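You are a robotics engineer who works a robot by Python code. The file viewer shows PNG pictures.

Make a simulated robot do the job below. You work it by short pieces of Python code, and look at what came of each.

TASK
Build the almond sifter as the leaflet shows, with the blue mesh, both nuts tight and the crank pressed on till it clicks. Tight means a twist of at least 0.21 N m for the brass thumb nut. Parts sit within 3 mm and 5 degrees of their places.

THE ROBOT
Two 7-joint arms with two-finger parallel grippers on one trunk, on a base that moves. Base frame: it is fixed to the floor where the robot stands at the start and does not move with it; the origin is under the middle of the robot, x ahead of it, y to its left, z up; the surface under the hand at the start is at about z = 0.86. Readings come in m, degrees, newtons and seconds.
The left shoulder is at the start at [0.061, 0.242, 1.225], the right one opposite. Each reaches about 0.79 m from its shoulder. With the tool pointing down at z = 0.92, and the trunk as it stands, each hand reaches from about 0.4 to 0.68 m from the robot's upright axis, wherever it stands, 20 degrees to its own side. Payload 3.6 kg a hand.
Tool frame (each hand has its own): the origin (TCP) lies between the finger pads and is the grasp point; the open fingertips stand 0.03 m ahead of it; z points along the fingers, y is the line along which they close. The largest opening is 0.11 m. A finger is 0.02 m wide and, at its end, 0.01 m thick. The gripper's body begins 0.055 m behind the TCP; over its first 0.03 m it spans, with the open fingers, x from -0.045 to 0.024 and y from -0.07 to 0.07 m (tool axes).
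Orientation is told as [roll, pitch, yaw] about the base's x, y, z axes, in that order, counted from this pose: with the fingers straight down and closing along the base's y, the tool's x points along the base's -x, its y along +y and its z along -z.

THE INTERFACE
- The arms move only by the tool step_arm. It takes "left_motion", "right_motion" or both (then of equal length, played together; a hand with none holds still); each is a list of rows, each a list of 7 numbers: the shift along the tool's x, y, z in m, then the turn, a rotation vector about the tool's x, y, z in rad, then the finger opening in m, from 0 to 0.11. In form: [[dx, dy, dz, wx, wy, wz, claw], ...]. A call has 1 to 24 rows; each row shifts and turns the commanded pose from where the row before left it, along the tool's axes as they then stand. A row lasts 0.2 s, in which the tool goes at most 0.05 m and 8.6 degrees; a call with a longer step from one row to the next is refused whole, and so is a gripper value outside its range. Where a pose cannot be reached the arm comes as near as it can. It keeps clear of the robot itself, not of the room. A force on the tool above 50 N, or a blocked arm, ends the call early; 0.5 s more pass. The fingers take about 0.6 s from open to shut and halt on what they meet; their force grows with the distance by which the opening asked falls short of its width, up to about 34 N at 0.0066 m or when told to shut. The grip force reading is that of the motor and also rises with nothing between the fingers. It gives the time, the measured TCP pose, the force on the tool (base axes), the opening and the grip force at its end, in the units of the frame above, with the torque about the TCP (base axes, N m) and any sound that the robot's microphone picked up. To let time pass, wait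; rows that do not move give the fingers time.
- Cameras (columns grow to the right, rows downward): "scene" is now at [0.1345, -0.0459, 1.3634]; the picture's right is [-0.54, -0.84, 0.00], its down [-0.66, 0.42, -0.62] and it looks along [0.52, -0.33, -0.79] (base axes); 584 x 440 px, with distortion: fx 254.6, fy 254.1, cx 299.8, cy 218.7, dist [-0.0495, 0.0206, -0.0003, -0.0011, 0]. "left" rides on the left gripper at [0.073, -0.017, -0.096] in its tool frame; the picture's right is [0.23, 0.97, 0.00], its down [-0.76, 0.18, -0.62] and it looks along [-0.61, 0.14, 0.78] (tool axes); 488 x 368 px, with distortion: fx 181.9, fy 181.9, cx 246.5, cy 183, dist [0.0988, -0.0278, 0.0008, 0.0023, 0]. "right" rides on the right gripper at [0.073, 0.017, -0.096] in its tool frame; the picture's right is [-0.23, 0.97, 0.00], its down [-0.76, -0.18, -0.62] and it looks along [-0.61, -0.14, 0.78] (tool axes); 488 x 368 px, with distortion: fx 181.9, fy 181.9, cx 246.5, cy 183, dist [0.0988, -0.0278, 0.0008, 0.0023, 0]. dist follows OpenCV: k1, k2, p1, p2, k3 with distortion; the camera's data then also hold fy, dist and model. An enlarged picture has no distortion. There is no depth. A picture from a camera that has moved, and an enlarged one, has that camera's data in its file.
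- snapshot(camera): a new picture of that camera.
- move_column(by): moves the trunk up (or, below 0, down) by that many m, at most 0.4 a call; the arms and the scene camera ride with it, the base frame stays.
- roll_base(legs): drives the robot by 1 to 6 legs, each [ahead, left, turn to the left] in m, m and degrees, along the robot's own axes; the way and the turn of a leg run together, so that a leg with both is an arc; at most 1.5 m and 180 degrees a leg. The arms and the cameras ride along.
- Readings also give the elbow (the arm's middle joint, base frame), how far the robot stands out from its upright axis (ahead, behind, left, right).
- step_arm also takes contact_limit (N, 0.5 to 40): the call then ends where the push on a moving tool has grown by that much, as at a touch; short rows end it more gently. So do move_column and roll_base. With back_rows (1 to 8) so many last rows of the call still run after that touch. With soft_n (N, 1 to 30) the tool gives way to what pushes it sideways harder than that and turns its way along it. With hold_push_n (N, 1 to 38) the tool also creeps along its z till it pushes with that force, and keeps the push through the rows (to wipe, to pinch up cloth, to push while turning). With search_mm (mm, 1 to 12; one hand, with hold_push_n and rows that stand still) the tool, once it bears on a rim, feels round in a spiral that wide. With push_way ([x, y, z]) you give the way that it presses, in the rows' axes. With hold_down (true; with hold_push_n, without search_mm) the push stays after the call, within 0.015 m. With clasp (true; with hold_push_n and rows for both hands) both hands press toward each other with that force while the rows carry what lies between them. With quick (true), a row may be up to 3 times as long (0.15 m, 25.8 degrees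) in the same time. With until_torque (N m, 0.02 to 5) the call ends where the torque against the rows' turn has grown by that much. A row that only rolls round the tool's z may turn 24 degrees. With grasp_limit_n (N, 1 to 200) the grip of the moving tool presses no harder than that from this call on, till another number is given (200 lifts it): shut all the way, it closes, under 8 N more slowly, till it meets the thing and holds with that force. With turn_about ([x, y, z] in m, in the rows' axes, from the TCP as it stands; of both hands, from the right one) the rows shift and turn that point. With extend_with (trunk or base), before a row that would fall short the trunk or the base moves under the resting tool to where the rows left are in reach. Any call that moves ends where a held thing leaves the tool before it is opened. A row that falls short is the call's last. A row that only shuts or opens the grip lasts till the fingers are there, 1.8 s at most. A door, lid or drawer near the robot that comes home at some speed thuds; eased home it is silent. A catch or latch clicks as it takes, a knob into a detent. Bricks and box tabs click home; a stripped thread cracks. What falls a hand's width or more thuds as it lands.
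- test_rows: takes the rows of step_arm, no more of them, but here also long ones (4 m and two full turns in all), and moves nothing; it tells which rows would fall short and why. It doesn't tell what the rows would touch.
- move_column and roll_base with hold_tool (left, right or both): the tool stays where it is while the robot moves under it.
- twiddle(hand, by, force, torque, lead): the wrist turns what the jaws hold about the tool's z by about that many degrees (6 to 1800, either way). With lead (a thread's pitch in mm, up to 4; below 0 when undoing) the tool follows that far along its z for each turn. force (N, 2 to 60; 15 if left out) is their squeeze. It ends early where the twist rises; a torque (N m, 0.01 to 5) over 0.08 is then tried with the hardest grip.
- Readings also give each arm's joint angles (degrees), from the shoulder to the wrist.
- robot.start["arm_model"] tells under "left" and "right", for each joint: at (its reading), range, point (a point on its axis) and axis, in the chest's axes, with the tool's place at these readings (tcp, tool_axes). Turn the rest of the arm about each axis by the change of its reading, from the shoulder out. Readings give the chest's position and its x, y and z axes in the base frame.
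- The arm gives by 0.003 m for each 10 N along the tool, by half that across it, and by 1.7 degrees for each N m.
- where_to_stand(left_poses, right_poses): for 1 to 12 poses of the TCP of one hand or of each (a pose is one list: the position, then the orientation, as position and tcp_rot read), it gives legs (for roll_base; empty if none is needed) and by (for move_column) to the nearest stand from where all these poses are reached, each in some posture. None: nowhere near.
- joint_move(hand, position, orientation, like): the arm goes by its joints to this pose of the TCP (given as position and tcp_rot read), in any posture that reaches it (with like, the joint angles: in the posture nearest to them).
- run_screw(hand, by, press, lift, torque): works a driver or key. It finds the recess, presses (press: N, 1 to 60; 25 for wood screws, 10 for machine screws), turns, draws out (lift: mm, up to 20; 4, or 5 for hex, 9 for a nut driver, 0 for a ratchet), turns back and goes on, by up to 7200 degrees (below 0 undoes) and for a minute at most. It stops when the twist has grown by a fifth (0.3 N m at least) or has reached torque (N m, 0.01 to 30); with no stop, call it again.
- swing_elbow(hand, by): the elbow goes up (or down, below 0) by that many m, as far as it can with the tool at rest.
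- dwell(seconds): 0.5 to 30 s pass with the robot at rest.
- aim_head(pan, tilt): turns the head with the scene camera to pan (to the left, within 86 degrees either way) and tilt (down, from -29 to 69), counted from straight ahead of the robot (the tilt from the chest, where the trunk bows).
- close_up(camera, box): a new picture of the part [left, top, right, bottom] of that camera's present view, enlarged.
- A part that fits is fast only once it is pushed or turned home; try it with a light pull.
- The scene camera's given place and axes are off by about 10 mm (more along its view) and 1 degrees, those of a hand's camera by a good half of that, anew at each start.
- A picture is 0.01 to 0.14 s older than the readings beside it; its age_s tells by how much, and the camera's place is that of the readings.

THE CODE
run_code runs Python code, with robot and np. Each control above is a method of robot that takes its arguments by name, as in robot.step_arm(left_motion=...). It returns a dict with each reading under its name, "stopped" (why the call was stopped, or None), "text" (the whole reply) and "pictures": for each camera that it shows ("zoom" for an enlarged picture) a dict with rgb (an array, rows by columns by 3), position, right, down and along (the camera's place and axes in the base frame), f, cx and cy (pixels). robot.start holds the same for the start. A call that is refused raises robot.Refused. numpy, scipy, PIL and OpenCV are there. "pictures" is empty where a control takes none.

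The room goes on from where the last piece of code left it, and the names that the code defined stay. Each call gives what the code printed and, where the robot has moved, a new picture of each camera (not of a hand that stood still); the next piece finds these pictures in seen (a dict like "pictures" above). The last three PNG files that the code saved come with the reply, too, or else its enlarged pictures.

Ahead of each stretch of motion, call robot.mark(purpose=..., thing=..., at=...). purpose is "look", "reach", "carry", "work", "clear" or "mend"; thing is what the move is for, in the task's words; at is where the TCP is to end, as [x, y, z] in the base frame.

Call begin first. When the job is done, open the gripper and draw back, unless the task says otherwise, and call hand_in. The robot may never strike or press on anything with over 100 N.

Request:
begin()

```text
The code runs in /workdir/runs/start0.
t: 0.0
left_position: [0.3422, -0.0614, 1.1737]
left_tcp_rot: [0.1, 0.0, 0.0]
left_ft_force: [-0.5, -0.6, 0.7]
left_ft_torque: [0.0, -0.03, 0.0]
left_grip_width: 0.1098
left_finger_force: 0.1
left_joint angles: [126.6, 2.8, -93.8, 98.5, 150.8, -101.1, 124.3]
left_elbow: [0.3323, 0.229, 1.3825]
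right_position: [0.3079, -0.4566, 1.2395]
right_tcp_rot: [-0.1, -0.2, 0.3]
right_ft_force: [0.7, 0.6, 0.1]
right_ft_torque: [-0.02, 0.02, -0.01]
right_grip_width: 0.1098
right_finger_force: 0.1
right_joint angles: [26.6, 131.4, -11.4, 111.9, 163.9, -105.5, 42.5]
right_elbow: [0.0177, -0.4805, 1.4252]
trunk travel left (down, up): [-0.341, 0.422]
robot x, y, heading: [-0.0014, 0.0003, 0.3]
stands out: [0.414, 0.271, 0.301, 0.55]
chest position: [0.0412, -0.001, 1.2268]
chest axes: [[0.9935, 0.0, -0.1138], [0.0, 1.0, 0.0002], [0.1138, -0.0002, 0.9935]]
head pan, tilt: [-32.6, 51.8]
at 0 s; pictures: scene, right, left
```

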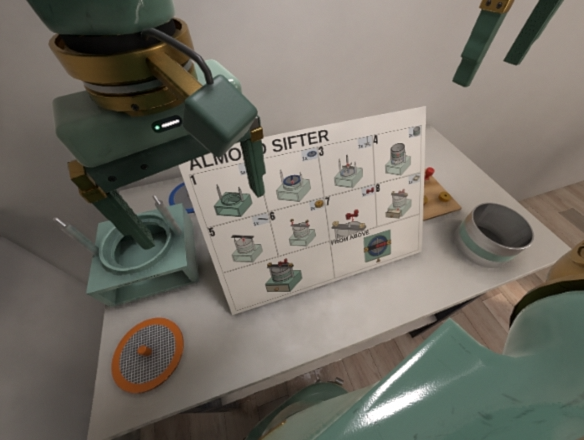

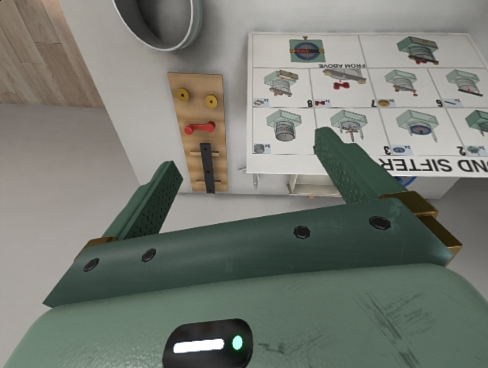

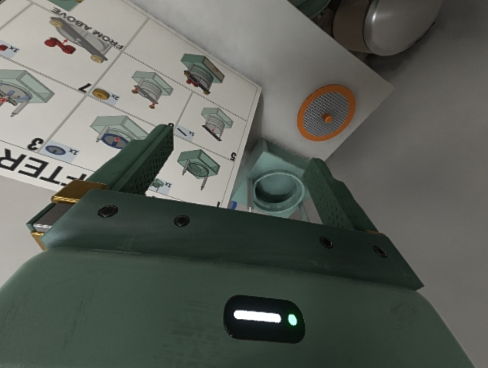

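```python
from PIL import Image
import cv2
def save(p,name):
    Image.fromarray(p['rgb'].astype('uint8')).save(name)
def zoom(cam,box,name):
    r=robot.close_up(camera=cam,box=box)
    p=r['pictures']['zoom']; save(p,name); return p
z1=zoom('scene',[180,130,320,235],'a.png')
z2=zoom('scene',[300,100,440,205],'b.png')
z3=zoom('scene',[205,195,345,300],'c.png')
print(z1['rgb'].shape,{k:v for k,v in z1.items() if k!='rgb'})
print(robot.start.keys())
print(robot.start['arm_model'])
```

```text
(443, 584, 3) {'position': array([ 0.1345, -0.0459,  1.3634]), 'right': array([-0.5385, -0.8426,  0.    ]), 'down': array([-0.662 ,  0.4231, -0.6187]), 'along': array([ 0.5213, -0.3332, -0.7856]), 'f': 1049.2, 'cx': 500.0, 'cy': 373.1, 'age_s': 0.016}
dict_keys(['stopped', 'text', 't', 'left_position', 'left_tcp_rot', 'left_ft_force', 'left_ft_torque', 'left_grip_width', 'left_finger_force', 'left_joint angles', 'left_elbow', 'right_position', 'right_tcp_rot', 'right_ft_force', 'right_ft_torque', 'right_grip_width', 'right_finger_force', 'right_joint angles', 'right_elbow', 'trunk travel left (down, up)', 'robot x, y, heading', 'stands out', 'chest position', 'chest axes', 'head pan, tilt', 'pictures', 'arm_model'])
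{'left': {'at': [126.61, 2.83, -93.84, 98.48, 150.84, -101.06, 124.32], 'range': [[-66.0, 170.0], [-23.0, 147.0], [-147.0, 147.0], [2.0, 144.0], [-164.0, 164.0], [-164.0, 164.0], [-172.0, 172.0]], 'point': [[0.0195, 0.174, 0.0002], [0.0195, 0.242, 0.0002], [0.0945, 0.2466, 0.056], [0.2719, 0.2283, 0.1854], [0.2917, 0.134, 0.1922], [0.2839, -0.0605, 0.1703], [0.2902, -0.0605, 0.1156]], 'axis': [[0.0, -1.0, 0.0002], [-0.5967, 0.0002, 0.8024], [-0.8015, -0.0494, -0.596], [0.5927, 0.0668, -0.8026], [0.0396, 0.9929, 0.1118], [-0.7678, 0.4875, 0.4156], [-0.1138, -0.0002, 0.9935]], 'slides': [False, False, False, False, False, False, False], 'tcp': [0.3056, -0.0604, -0.0185], 'tool_axes': [[-0.9935, -0.0008, -0.1137], [-0.0008, 1.0, 0.0001], [0.1138, 0.0002, -0.9935]]}, 'right': {'at': [26.65, 131.41, -11.4, 111.94, 163.86, -105.54, 42.45], 'range': [[-66.0, 170.0], [-23.0, 147.0], [-147.0, 147.0], [2.0, 144.0], [-164.0, 164.0], [-164.0, 164.0], [-172.0, 172.0]], 'point': [[0.0195, -0.1734, 0.0003], [0.0195, -0.2414, 0.0003], [-0.0083, -0.3116, 0.0556], [-0.0456, -0.4792, 0.1937], [0.0474, -0.4863, 0.219], [0.2403, -0.4551, 0.2316], [0.2467, -0.4552, 0.1769]], 'axis': [[0.0, -1.0, 0.0002], [-0.8936, -0.0001, -0.4488], [-0.2969, -0.7499, 0.5912], [-0.1534, 0.6485, 0.7456], [0.9852, 0.159, 0.0644], [0.6388, -0.6391, -0.4283], [0.1152, -0.0017, -0.9933]], 'slides': [False, False, False, False, False, False, False], 'tcp': [0.2622, -0.4554, 0.0428], 'tool_axes': [[-0.9933, -0.0011, -0.1152], [-0.0009, 1.0, -0.0018], [0.1152, -0.0017, -0.9933]]}}
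at 0 s; pictures: a.png, b.png, c.png
```

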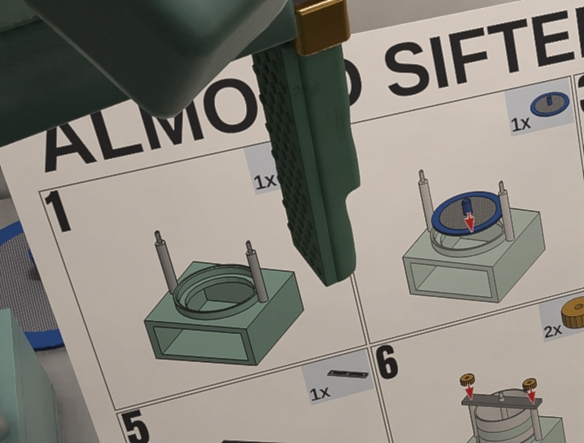

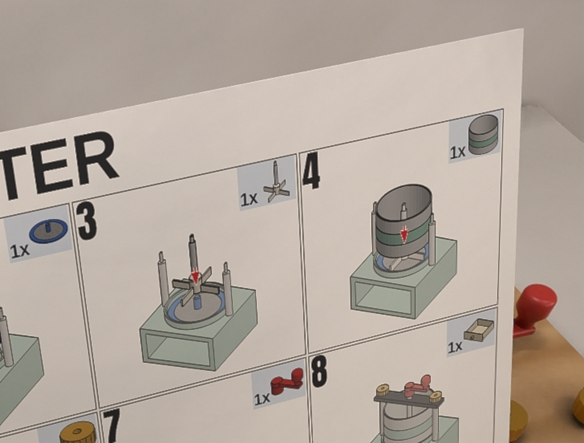

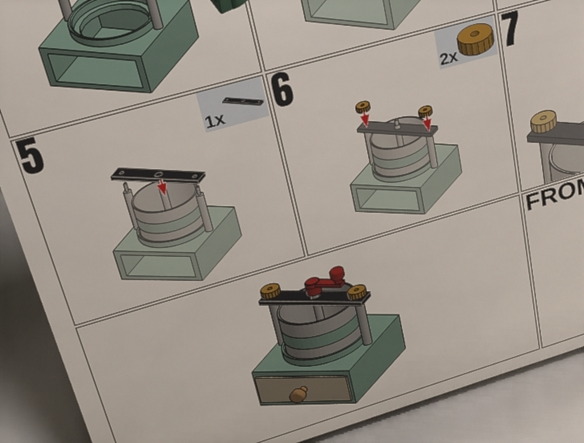

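```python
z1=zoom('scene',[320,175,425,255],'a.png')
z2=zoom('scene',[340,215,420,275],'b.png')
z3=zoom('scene',[245,245,325,305],'c.png')
```

```text
at 0 s; pictures: a.png, b.png, c.png
```

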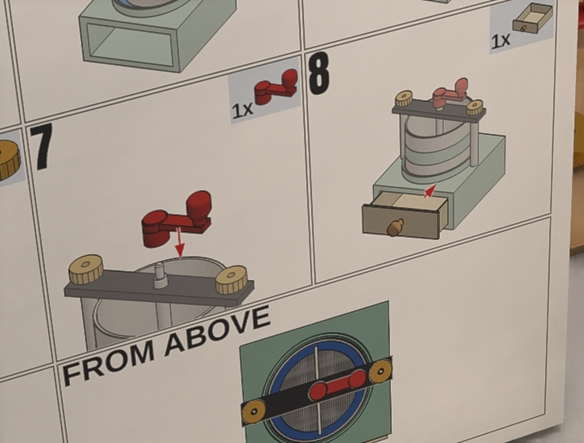

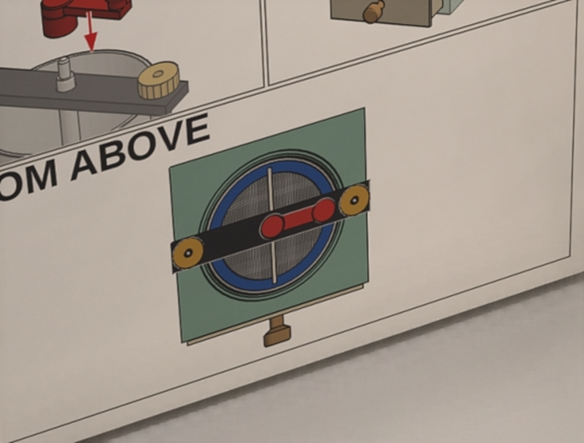

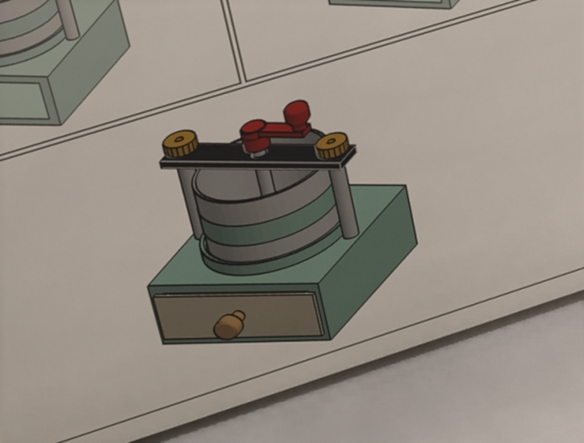

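```python
z1=zoom('scene',[258,150,328,208],'a.png')
z2=zoom('scene',[315,138,385,195],'b.png')
z3=zoom('scene',[365,122,435,180],'c.png')
```

```text
at 0 s; pictures: a.png, b.png, c.png
```

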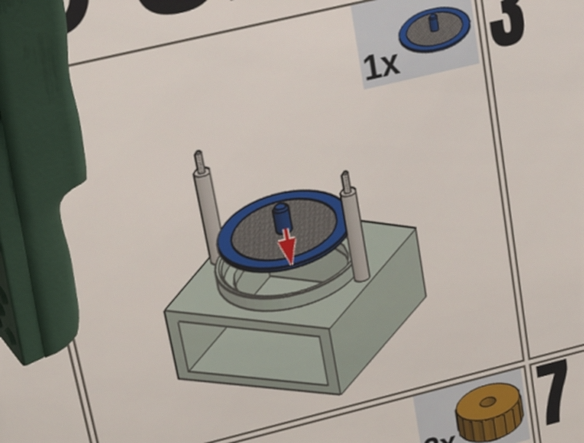

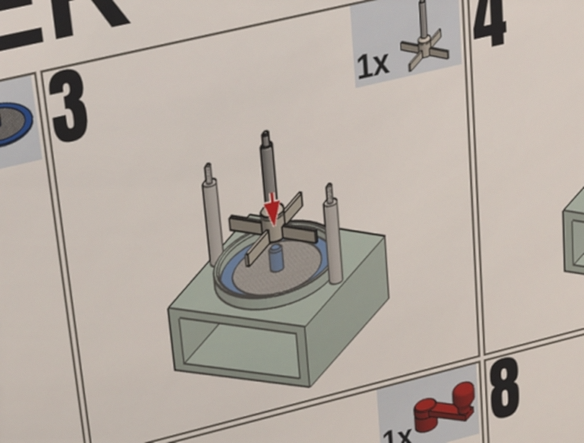

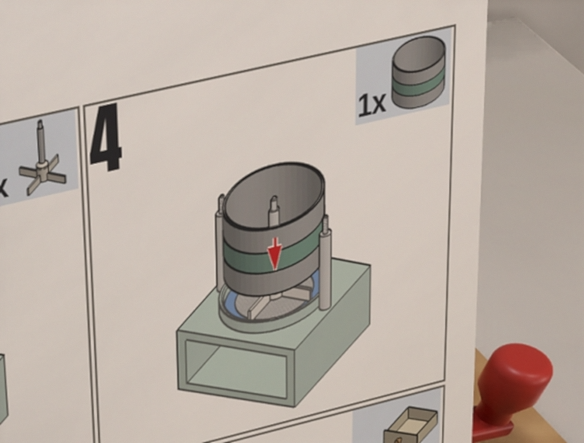

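```python
z1=zoom('right',[130,60,290,200],'a.png')
z2=zoom('right',[235,130,435,250],'b.png')
z3=zoom('scene',[45,180,215,320],'c.png')
```

```text
at 0 s; pictures: a.png, b.png, c.png
```

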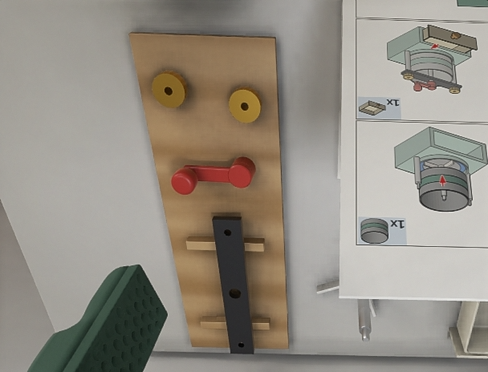

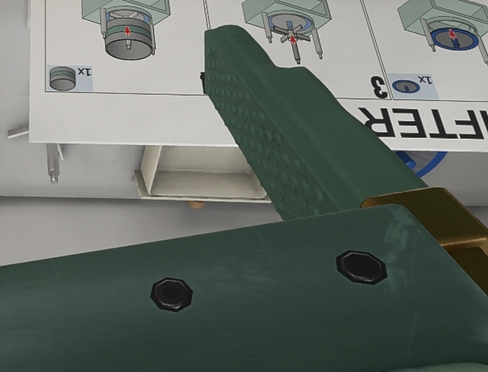

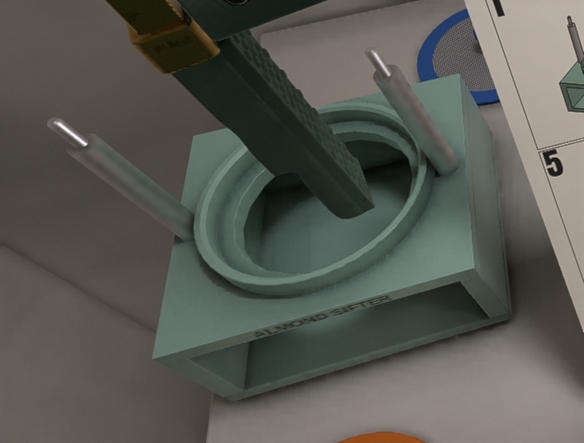

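```python
S0=robot.start['pictures']
for k,p in S0.items(): print(k,{a:b for a,b in p.items() if a!='rgb'})
def ray(p,u,v):
    f=p['f']; fy=p.get('fy',f)
    if 'dist' in p and p['dist'] is not None:
        K=np.array([[f,0,p['cx']],[0,fy,p['cy']],[0,0,1.]])
        x,y=cv2.undistortPointsIter(np.array([[[u,v]]],float),K,np.array(p['dist'],float),None,None,(3,100,1e-9))[0,0]
    else:
        x,y=(u-p['cx'])/f,(v-p['cy'])/fy
    d=x*np.array(p['right'])+y*np.array(p['down'])+np.array(p['along'])
    return np.array(p['position'],float),d/np.linalg.norm(d)
def onz(p,u,v,z):
    o,d=ray(p,u,v); return o+d*(z-o[2])/d[2]
def proj(p,X):
    X=np.atleast_2d(X)-np.array(p['position'])
    c=np.stack([X@np.array(p['right']),X@np.array(p['down']),X@np.array(p['along'])],1)
    f=p['f']; fy=p.get('fy',f)
    K=np.array([[f,0,p['cx']],[0,fy,p['cy']],[0,0,1.]])
    dist=np.array(p['dist'],float) if p.get('dist') is not None else np.zeros(5)
    return cv2.projectPoints(c,np.zeros(3),np.zeros(3),K,dist)[0][:,0]
def tri(*obs):
    A=np.zeros((3,3));b=np.zeros(3);rs=[]
    for p,u,v in obs:
        o,d=ray(p,u,v);M=np.eye(3)-np.outer(d,d);A+=M;b+=M@o;rs.append((o,M))
    X=np.linalg.solve(A,b)
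    return X,[round(float(np.linalg.norm(M@(X-o)))*1000,1) for o,M in rs]
np.set_printoptions(precision=4,suppress=True)
s,l,r=S0['scene'],S0['left'],S0['right']
print('leaflet BL',tri((s,232,315),(l,261,87)), 'BR',tri((s,422,252),(r,249,32)),'TR',tri((s,425,106),(r,246,172)))
print('orange',tri((s,145,351),(l,328,119)))
print('nut',tri((s,445,196),(r,182,95)))
print('crank knob',tri((s,429,171),(r,189,130)))
for n,(u,v) in dict(t1=(88,438),t2=(104,307),t3=(128,190),t4=(432,127),t5=(556,252),t6=(300,372),hop=(497,250),basefl=(107,307),basefr=(197,283),blue=(182,197)).items(): print(n,onz(s,u,v,0.86))
for n,(u,v) in dict(b1=(168,72),b2=(223,74),b3=(228,192),b4=(191,192),tab=(160,194),tab2=(65,0),tab3=(240,195),drawer=(310,190),rotor=(254,168)).items(): print(n,onz(r,u,v,0.86))
for n in ['scene','left','right']:
    Image.fromarray(S0[n]['rgb']).resize((S0[n]['rgb'].shape[1]*2,S0[n]['rgb'].shape[0]*2),Image.LANCZOS).save(n+'.png')
```

```text
scene {'position': array([ 0.1345, -0.0459,  1.3634]), 'right': array([-0.5385, -0.8426,  0.    ]), 'down': array([-0.662 ,  0.4231, -0.6187]), 'along': array([ 0.5213, -0.3332, -0.7856]), 'f': 254.6, 'cx': 299.8, 'cy': 218.7, 'fy': 254.1, 'dist': array([-0.0495,  0.0206, -0.0003, -0.0011,  0.    ]), 'model': 'radial', 'age_s': 0.016}
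right {'position': array([ 0.2337, -0.4377,  1.3354]), 'right': array([ 2.267e-01,  9.740e-01, -1.000e-04]), 'down': array([ 0.7604, -0.177 ,  0.6249]), 'along': array([ 0.6086, -0.1417, -0.7808]), 'f': 181.9, 'cx': 246.5, 'cy': 183.0, 'fy': 181.9, 'dist': array([ 0.0988, -0.0278,  0.0008,  0.0023,  0.    ]), 'model': 'radial', 'age_s': 0.046}
left {'position': array([ 0.2703, -0.0785,  1.2698]), 'right': array([-2.271e-01,  9.739e-01,  7.000e-04]), 'down': array([0.7615, 0.1771, 0.6236]), 'along': array([ 0.6072,  0.1421, -0.7817]), 'f': 181.9, 'cx': 246.5, 'cy': 183.0, 'fy': 181.9, 'dist': array([ 0.0988, -0.0278,  0.0008,  0.0023,  0.    ]), 'model': 'radial', 'age_s': 0.017}
leaflet BL (array([ 0.3523, -0.0218,  0.8194]), [5.4, 5.4]) BR (array([ 0.2345, -0.4348,  0.8712]), [2.8, 2.8]) TR (array([ 0.3766, -0.47  ,  1.135 ]), [4.5, 4.5])
orange (array([0.39  , 0.1648, 0.794 ]), [1.9, 1.9])
nut (array([ 0.306 , -0.5995,  0.8941]), [1.6, 1.6])
crank knob (array([ 0.3755, -0.6074,  0.9209]), [3.8, 3.8])
t1 [0.2829 0.241  0.86  ]
t2 [0.4894 0.1947 0.86  ]
t3 [0.8157 0.0925 0.86  ]
t4 [ 0.5668 -0.8885  0.86  ]
t5 [ 0.0598 -0.7132  0.86  ]
t6 [ 0.184  -0.0782  0.86  ]
hop [ 0.1399 -0.5994  0.86  ]
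basefl [0.4862 0.1894 0.86  ]
basefr [0.4394 0.0172 0.86  ]
blue [ 0.7048 -0.0297  0.86  ]
b1 [ 0.262  -0.6212  0.86  ]
b2 [ 0.2908 -0.5048  0.86  ]
b3 [ 0.6287 -0.5958  0.86  ]
b4 [ 0.5995 -0.72    0.86  ]
tab [ 0.5838 -0.826   0.86  ]
tab2 [ 0.1258 -0.7443  0.86  ]
tab3 [ 0.6519 -0.5587  0.86  ]
drawer [ 0.6829 -0.3203  0.86  ]
rotor [ 0.5509 -0.4874  0.86  ]
at 0 s; pictures: scene.png, left.png, right.png
```

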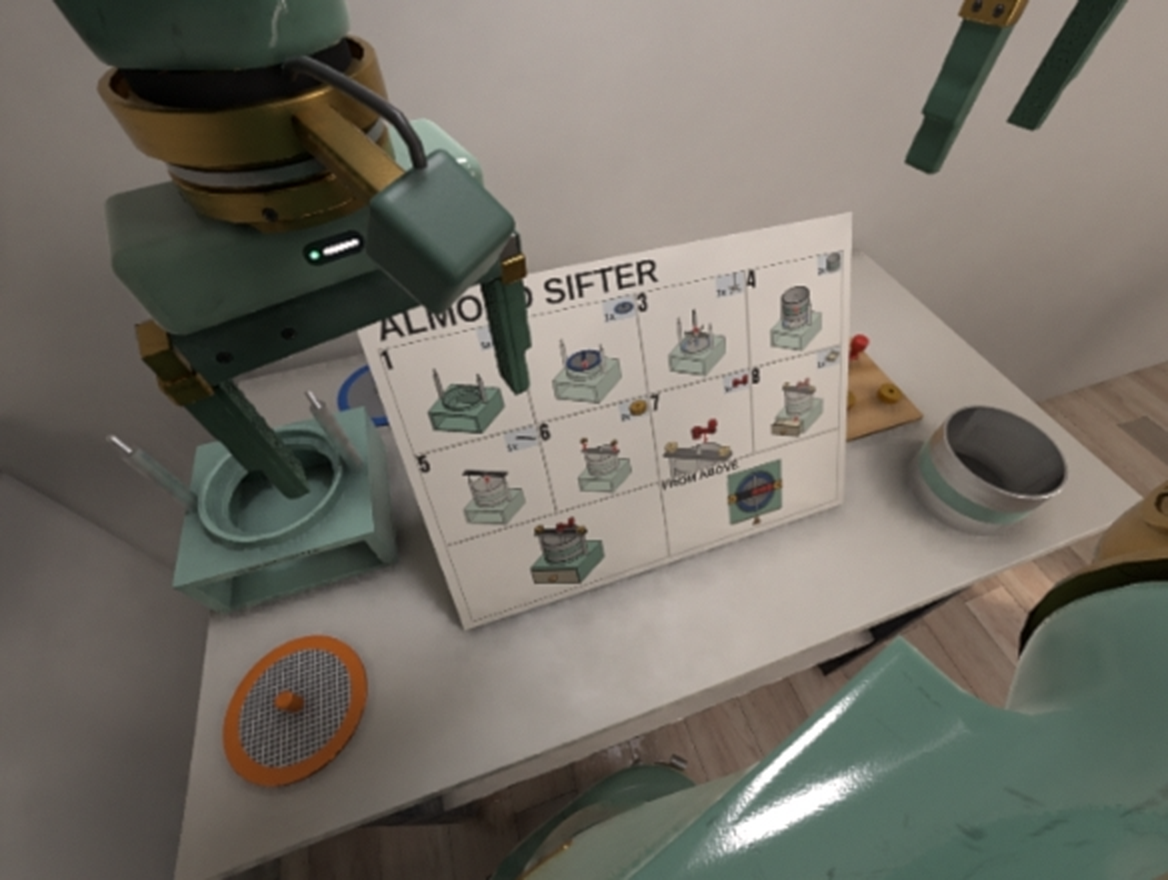

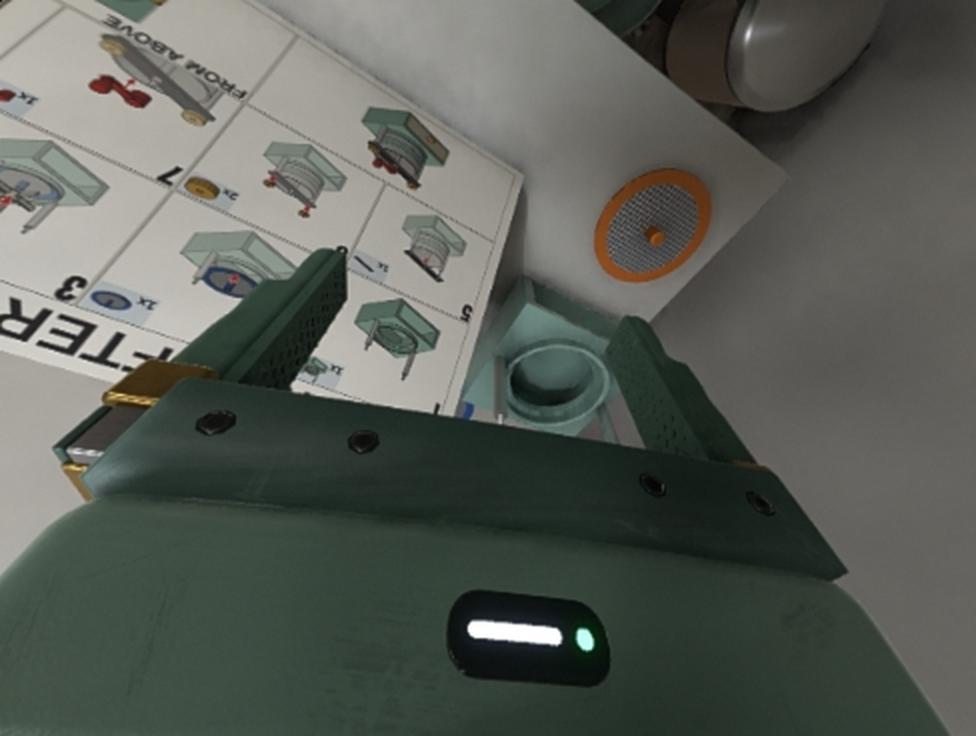

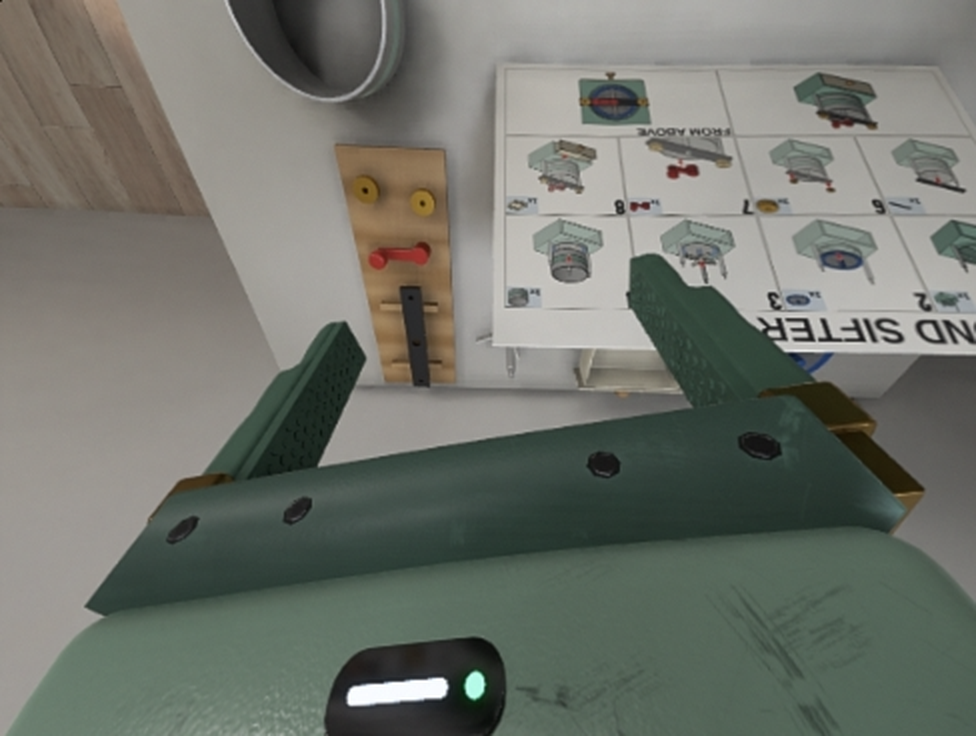

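```python
print('floor line back wall',onz(s,520,198,0),onz(s,583,175,0),onz(r,0,104,0),onz(r,103,108,0))
# corner line
for p,pts in ((s,[(3,238),(50,268),(100,300)]),(l,[(335,160),(360,140),(385,120)])):
    for u,v in pts:
        o,d=ray(p,u,v);print(o,np.degrees(np.arctan2(d[1],d[0])),d)
for nm,h,pose in [('blue','left',[0.70,-0.08,0.89,0,0,-14]),('house','left',[0.54,0.085,0.96,0,0,-14]),('houseR','right',[0.54,0.085,1.05,0,0,30]),('rotor','right',[0.53,-0.47,0.95,0,0,-14]),('drawer','right',[0.62,-0.3,0.9,0,0,-14]),('hop','right',[0.15,-0.58,0.92,0,0,-14])]:
    a=robot.where_to_stand(**{h+'_poses':[pose]}); print(nm,a['text'])
z1=zoom('left',[290,0,488,150],'a.png')
z2=zoom('scene',[160,290,460,440],'b.png')
z3=zoom('left',[215,130,335,220],'c.png')
```

```text
floor line back wall [ 0.3144 -2.1254  0.    ] [ 0.1732 -2.824   0.    ] [ 0.256  -2.1122  0.    ] [ 0.416  -1.4841  0.    ]
[ 0.1345 -0.0459  1.3634] 32.428311932220396 [ 0.7133  0.4532 -0.5346]
[ 0.1345 -0.0459  1.3634] 32.791868924783124 [ 0.6499  0.4187 -0.6343]
[ 0.1345 -0.0459  1.3634] 33.218548121875884 [ 0.5564  0.3644 -0.7467]
[ 0.2703 -0.0785  1.2698] 55.16437963241435 [ 0.3639  0.5229 -0.7708]
[ 0.2703 -0.0785  1.2698] 66.56803901323012 [ 0.2502  0.5774 -0.7772]
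[ 0.2703 -0.0785  1.2698] 76.21806435080046 [ 0.1511  0.6161 -0.7731]
blue legs: [[0.0, 0.0, -60.0]]
by: -0.1
house legs: []
by: -0.1
houseR legs: [[0.0, 0.0, 30.0]]
by: 0.0
rotor legs: []
by: -0.2
drawer legs: []
by: -0.3
hop legs: []
by: 0.0
at 0 s; pictures: scene, a.png, b.png, c.png
```

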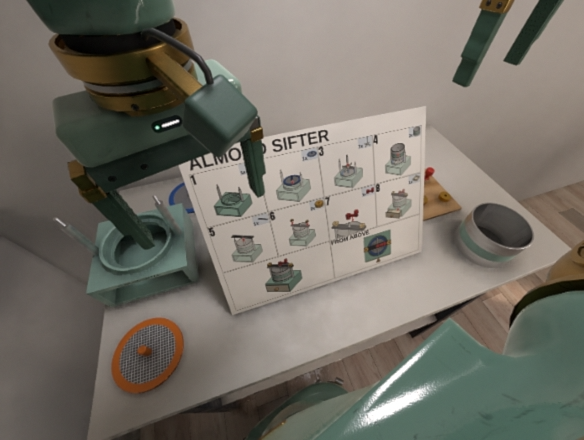

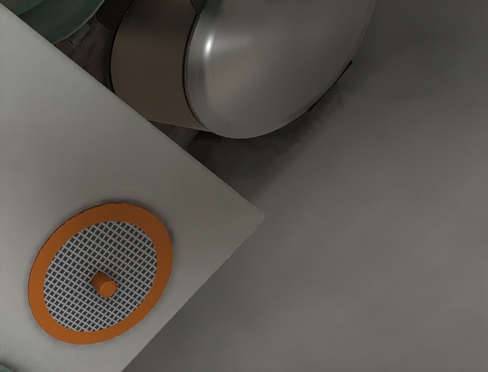

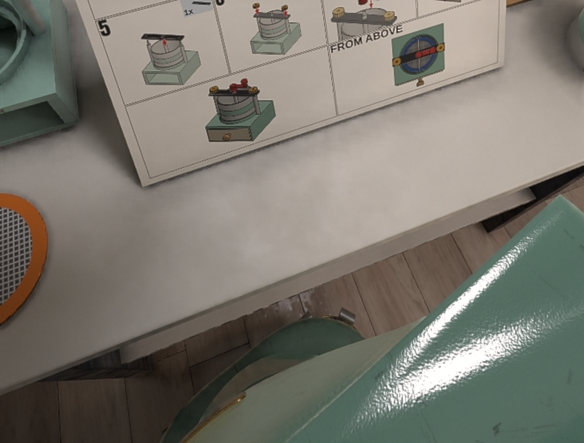

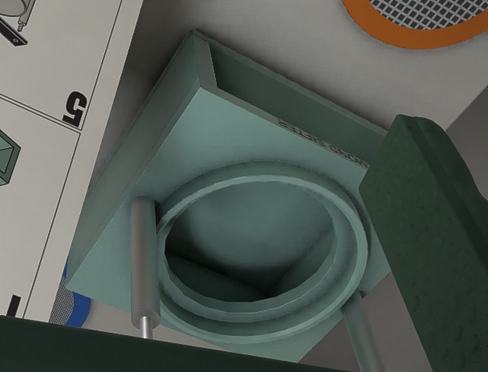

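```python
def gam(p,name,g=0.55,sc=2):
    im=(255*(p['rgb']/255.)**g).astype('uint8')
    Image.fromarray(im).resize((im.shape[1]*sc,im.shape[0]*sc),Image.BICUBIC).save(name)
za=zoom('left',[270,0,400,90],'a.png');gam(za,'a.png',0.45)
zb=zoom('scene',[160,330,370,440],'b.png');gam(zb,'b.png',0.5)
zc=zoom('scene',[380,230,584,380],'c.png');gam(zc,'c.png',0.6)
```

```text
at 0 s; pictures: a.png, b.png, c.png
```

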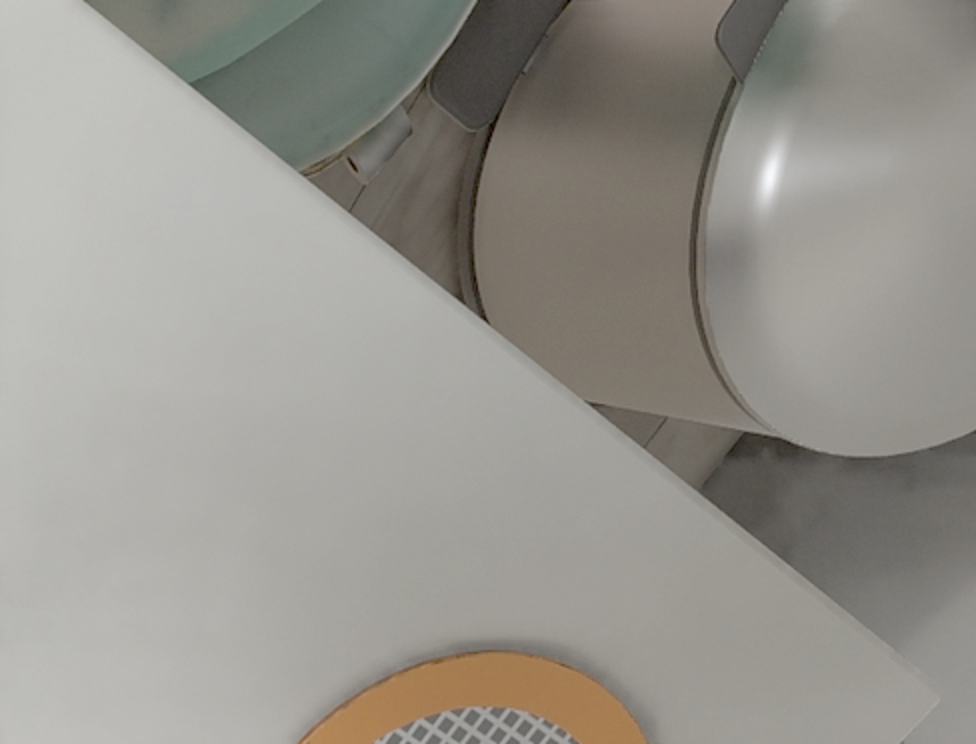

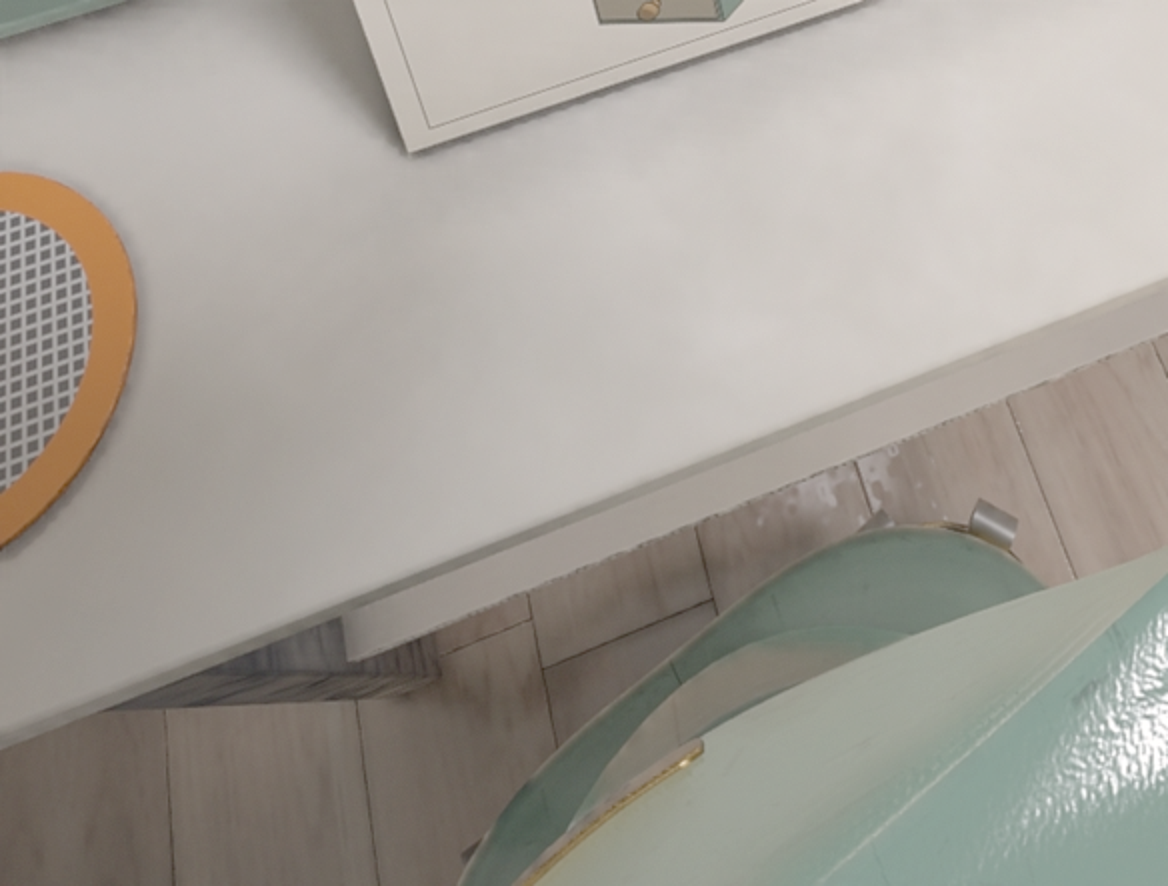

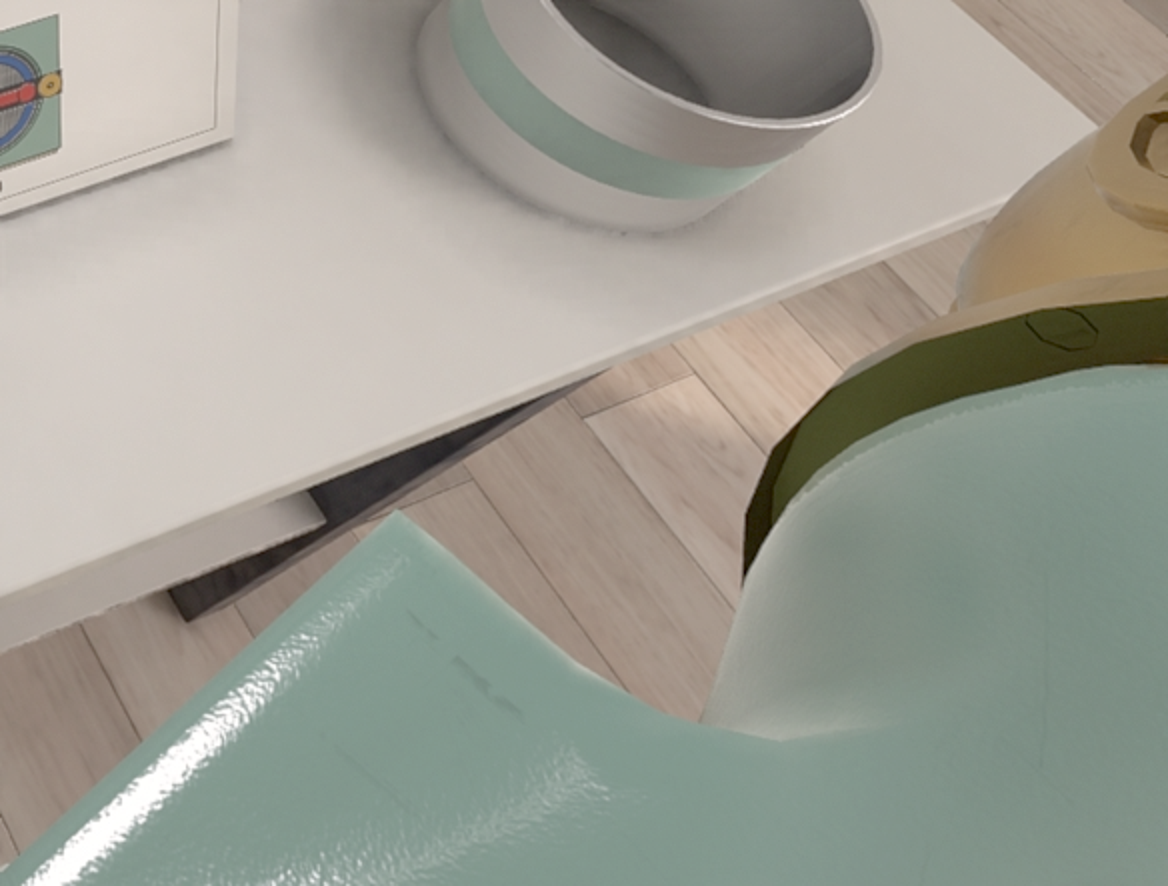

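```python
print('pedal',[onz(za,u/2,v/2,0.03)[:2] for u,v in [(430,90),(475,130),(475,5),(560,10)]])
print('bin',[onz(za,u/2,v/2,0.0)[:2] for u,v in [(475,135),(457,230),(465,295)]])
print('wall',[onz(za,u/2,v/2,0.0)[:2] for u,v in [(700,488),(742,437)]])
print('wheel',[onz(za,u/2,v/2,0.08)[:2] for u,v in [(365,183),(412,130)]])
print('base',[onz(za,u/2,v/2,0.15)[:2] for u,v in [(305,175),(400,105),(470,10)]])
print('base',[onz(zb,u/2,v/2,0.15)[:2] for u,v in [(460,880),(530,780),(720,615),(870,530),(970,528),(1040,585)]])
print('wheel',[onz(zb,u/2,v/2,0.08)[:2] for u,v in [(980,500),(1018,520)]])
print('legL',[onz(zb,u/2,v/2,0.0)[:2] for u,v in [(440,678),(400,695),(435,635)]])
print('legR',[onz(zc,u/2,v/2,0.0)[:2] for u,v in [(168,592),(187,622),(225,607)]])
from scipy.spatial.transform import Rotation as Rot
AM=robot.start['arm_model']
def fk_chest(h,q):
    m=AM[h];R=np.eye(3);t=np.zeros(3);pts=[]
    for i in range(7):
        p=np.array(m['point'][i]);a=np.array(m['axis'][i]);a=a/np.linalg.norm(a)
        pts.append(R@p+t)
        Ri=Rot.from_rotvec(a*np.radians(q[i]-m['at'][i])).as_matrix()
        t=R@(p-Ri@p)+t;R=R@Ri
    return R@np.array(m['tcp'])+t,R@np.array(m['tool_axes']).T,np.array(pts)
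for h in AM:
    P=np.array(AM[h]['point']+[AM[h]['tcp']]);print(h,np.linalg.norm(P[3]-P[1]),np.linalg.norm(P[5]-P[3]),np.linalg.norm(P[7]-P[5]),np.linalg.norm(np.diff(P,axis=0),axis=1))
    A=np.array(AM[h]['axis']);print([round(float(np.degrees(np.arccos(A[i]@A[i+1]))),1) for i in range(6)])
```

```text
pedal [array([0.1074, 0.2766]), array([0.1183, 0.3137]), array([0.0656, 0.2849]), array([0.0557, 0.3371])]
bin [array([0.1169, 0.3245]), array([0.1638, 0.3367]), array([0.1945, 0.3593])]
wall [array([0.2585, 0.585 ]), array([0.2235, 0.5962])]
wheel [array([0.1627, 0.2433]), array([0.1332, 0.2602])]
base [array([0.1737, 0.1885]), array([0.1329, 0.2285]), array([0.0879, 0.248 ])]
base [array([0.1718, 0.1752]), array([0.1923, 0.1144]), array([ 0.2008, -0.0408]), array([ 0.1848, -0.1608]), array([ 0.1459, -0.2239]), array([ 0.091 , -0.2454])]
wheel [array([ 0.1571, -0.2522]), array([ 0.1305, -0.2692])]
legL [array([0.2932, 0.1665]), array([0.3003, 0.1972]), array([0.3206, 0.1586])]
legR [array([ 0.113 , -0.6947]), array([ 0.086 , -0.6897]), array([ 0.0762, -0.7286])]
left 0.31335680940423166 0.28944334506082536 0.19004299513531142 [0.068  0.0936 0.2203 0.0966 0.1959 0.0551 0.135 ]
[90.0, 90.0, 90.0, 90.0, 60.0, 60.0]
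right 0.31335349048638345 0.2894063406354464 0.19006614638067454 [0.068  0.0936 0.2203 0.0966 0.1958 0.0551 0.135 ]
[90.0, 90.0, 90.0, 90.0, 60.0, 60.0]
at 0 s; pictures: none, as the robot has not moved
```

```python
import time,pickle
SIZE={'scene':(584,440),'left':(488,368),'right':(488,368)}
V={}
def hires(cam,box,z=4,name=None):
    W,H=SIZE[cam];w,h=W/z,H/z
    l_,t_,r_,b_=box
    nx=max(1,int(np.ceil((r_-l_-w)/(w*0.85)-1e-6))+1);ny=max(1,int(np.ceil((b_-t_-h)/(h*0.85)-1e-6))+1)
    xs=np.linspace(l_,r_-w,nx) if nx>1 else [np.clip((l_+r_-w)/2,0,W-w)]
    ys=np.linspace(t_,b_-h,ny) if ny>1 else [np.clip((t_+b_-h)/2,0,H-h)]
    T=[robot.close_up(camera=cam,box=[int(round(x)),int(round(y)),int(round(x+w)),int(round(y+h))])['pictures']['zoom'] for y in ys for x in xs]
    f=S0[cam]['f']*z
    x0=min(-t['cx']/t['f'] for t in T);x1=max((t['rgb'].shape[1]-1-t['cx'])/t['f'] for t in T)
    y0=min(-t['cy']/t['f'] for t in T);y1=max((t['rgb'].shape[0]-1-t['cy'])/t['f'] for t in T)
    Wo,Ho=int((x1-x0)*f)+1,int((y1-y0)*f)+1;cx,cy=-x0*f,-y0*f
    acc=np.zeros((Ho,Wo,3),np.float32);wt=np.zeros((Ho,Wo),np.float32)
    for t in T:
        k=f/t['f'];M=np.array([[k,0,cx-k*t['cx']],[0,k,cy-k*t['cy']]])
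        hh,ww=t['rgb'].shape[:2]
        m=np.minimum.outer(np.minimum(np.arange(hh),np.arange(hh)[::-1]),np.minimum(np.arange(ww),np.arange(ww)[::-1])).astype(np.float32)
        m=cv2.warpAffine(m,M,(Wo,Ho));im=cv2.warpAffine(t['rgb'].astype(np.float32),M,(Wo,Ho),flags=cv2.INTER_CUBIC,borderMode=cv2.BORDER_REPLICATE)
        acc+=im*m[...,None];wt+=m
    p={k:np.array(T[0][k]) for k in ('position','right','down','along')}
    p.update(rgb=np.clip(acc/np.maximum(wt,1e-6)[...,None],0,255).astype('uint8'),f=f,cx=cx,cy=cy,cam=cam)
    if name: V[name]=p
    return p
t0=time.time()
hires('scene',[40,90,560,440],4,'s0');hires('left',[0,0,488,290],4,'l0');hires('right',[40,0,488,310],4,'r0')
print(time.time()-t0,[V[k]['rgb'].shape for k in V])
for k in V: save(V[k],k+'.png')
print(robot.snapshot(camera='scene')['text'])
```

```text
36.58613085746765 [(1453, 2145, 3), (1122, 1832, 3), (1194, 1688, 3)]
taken
at 0 s; pictures: l0.png, r0.png
```

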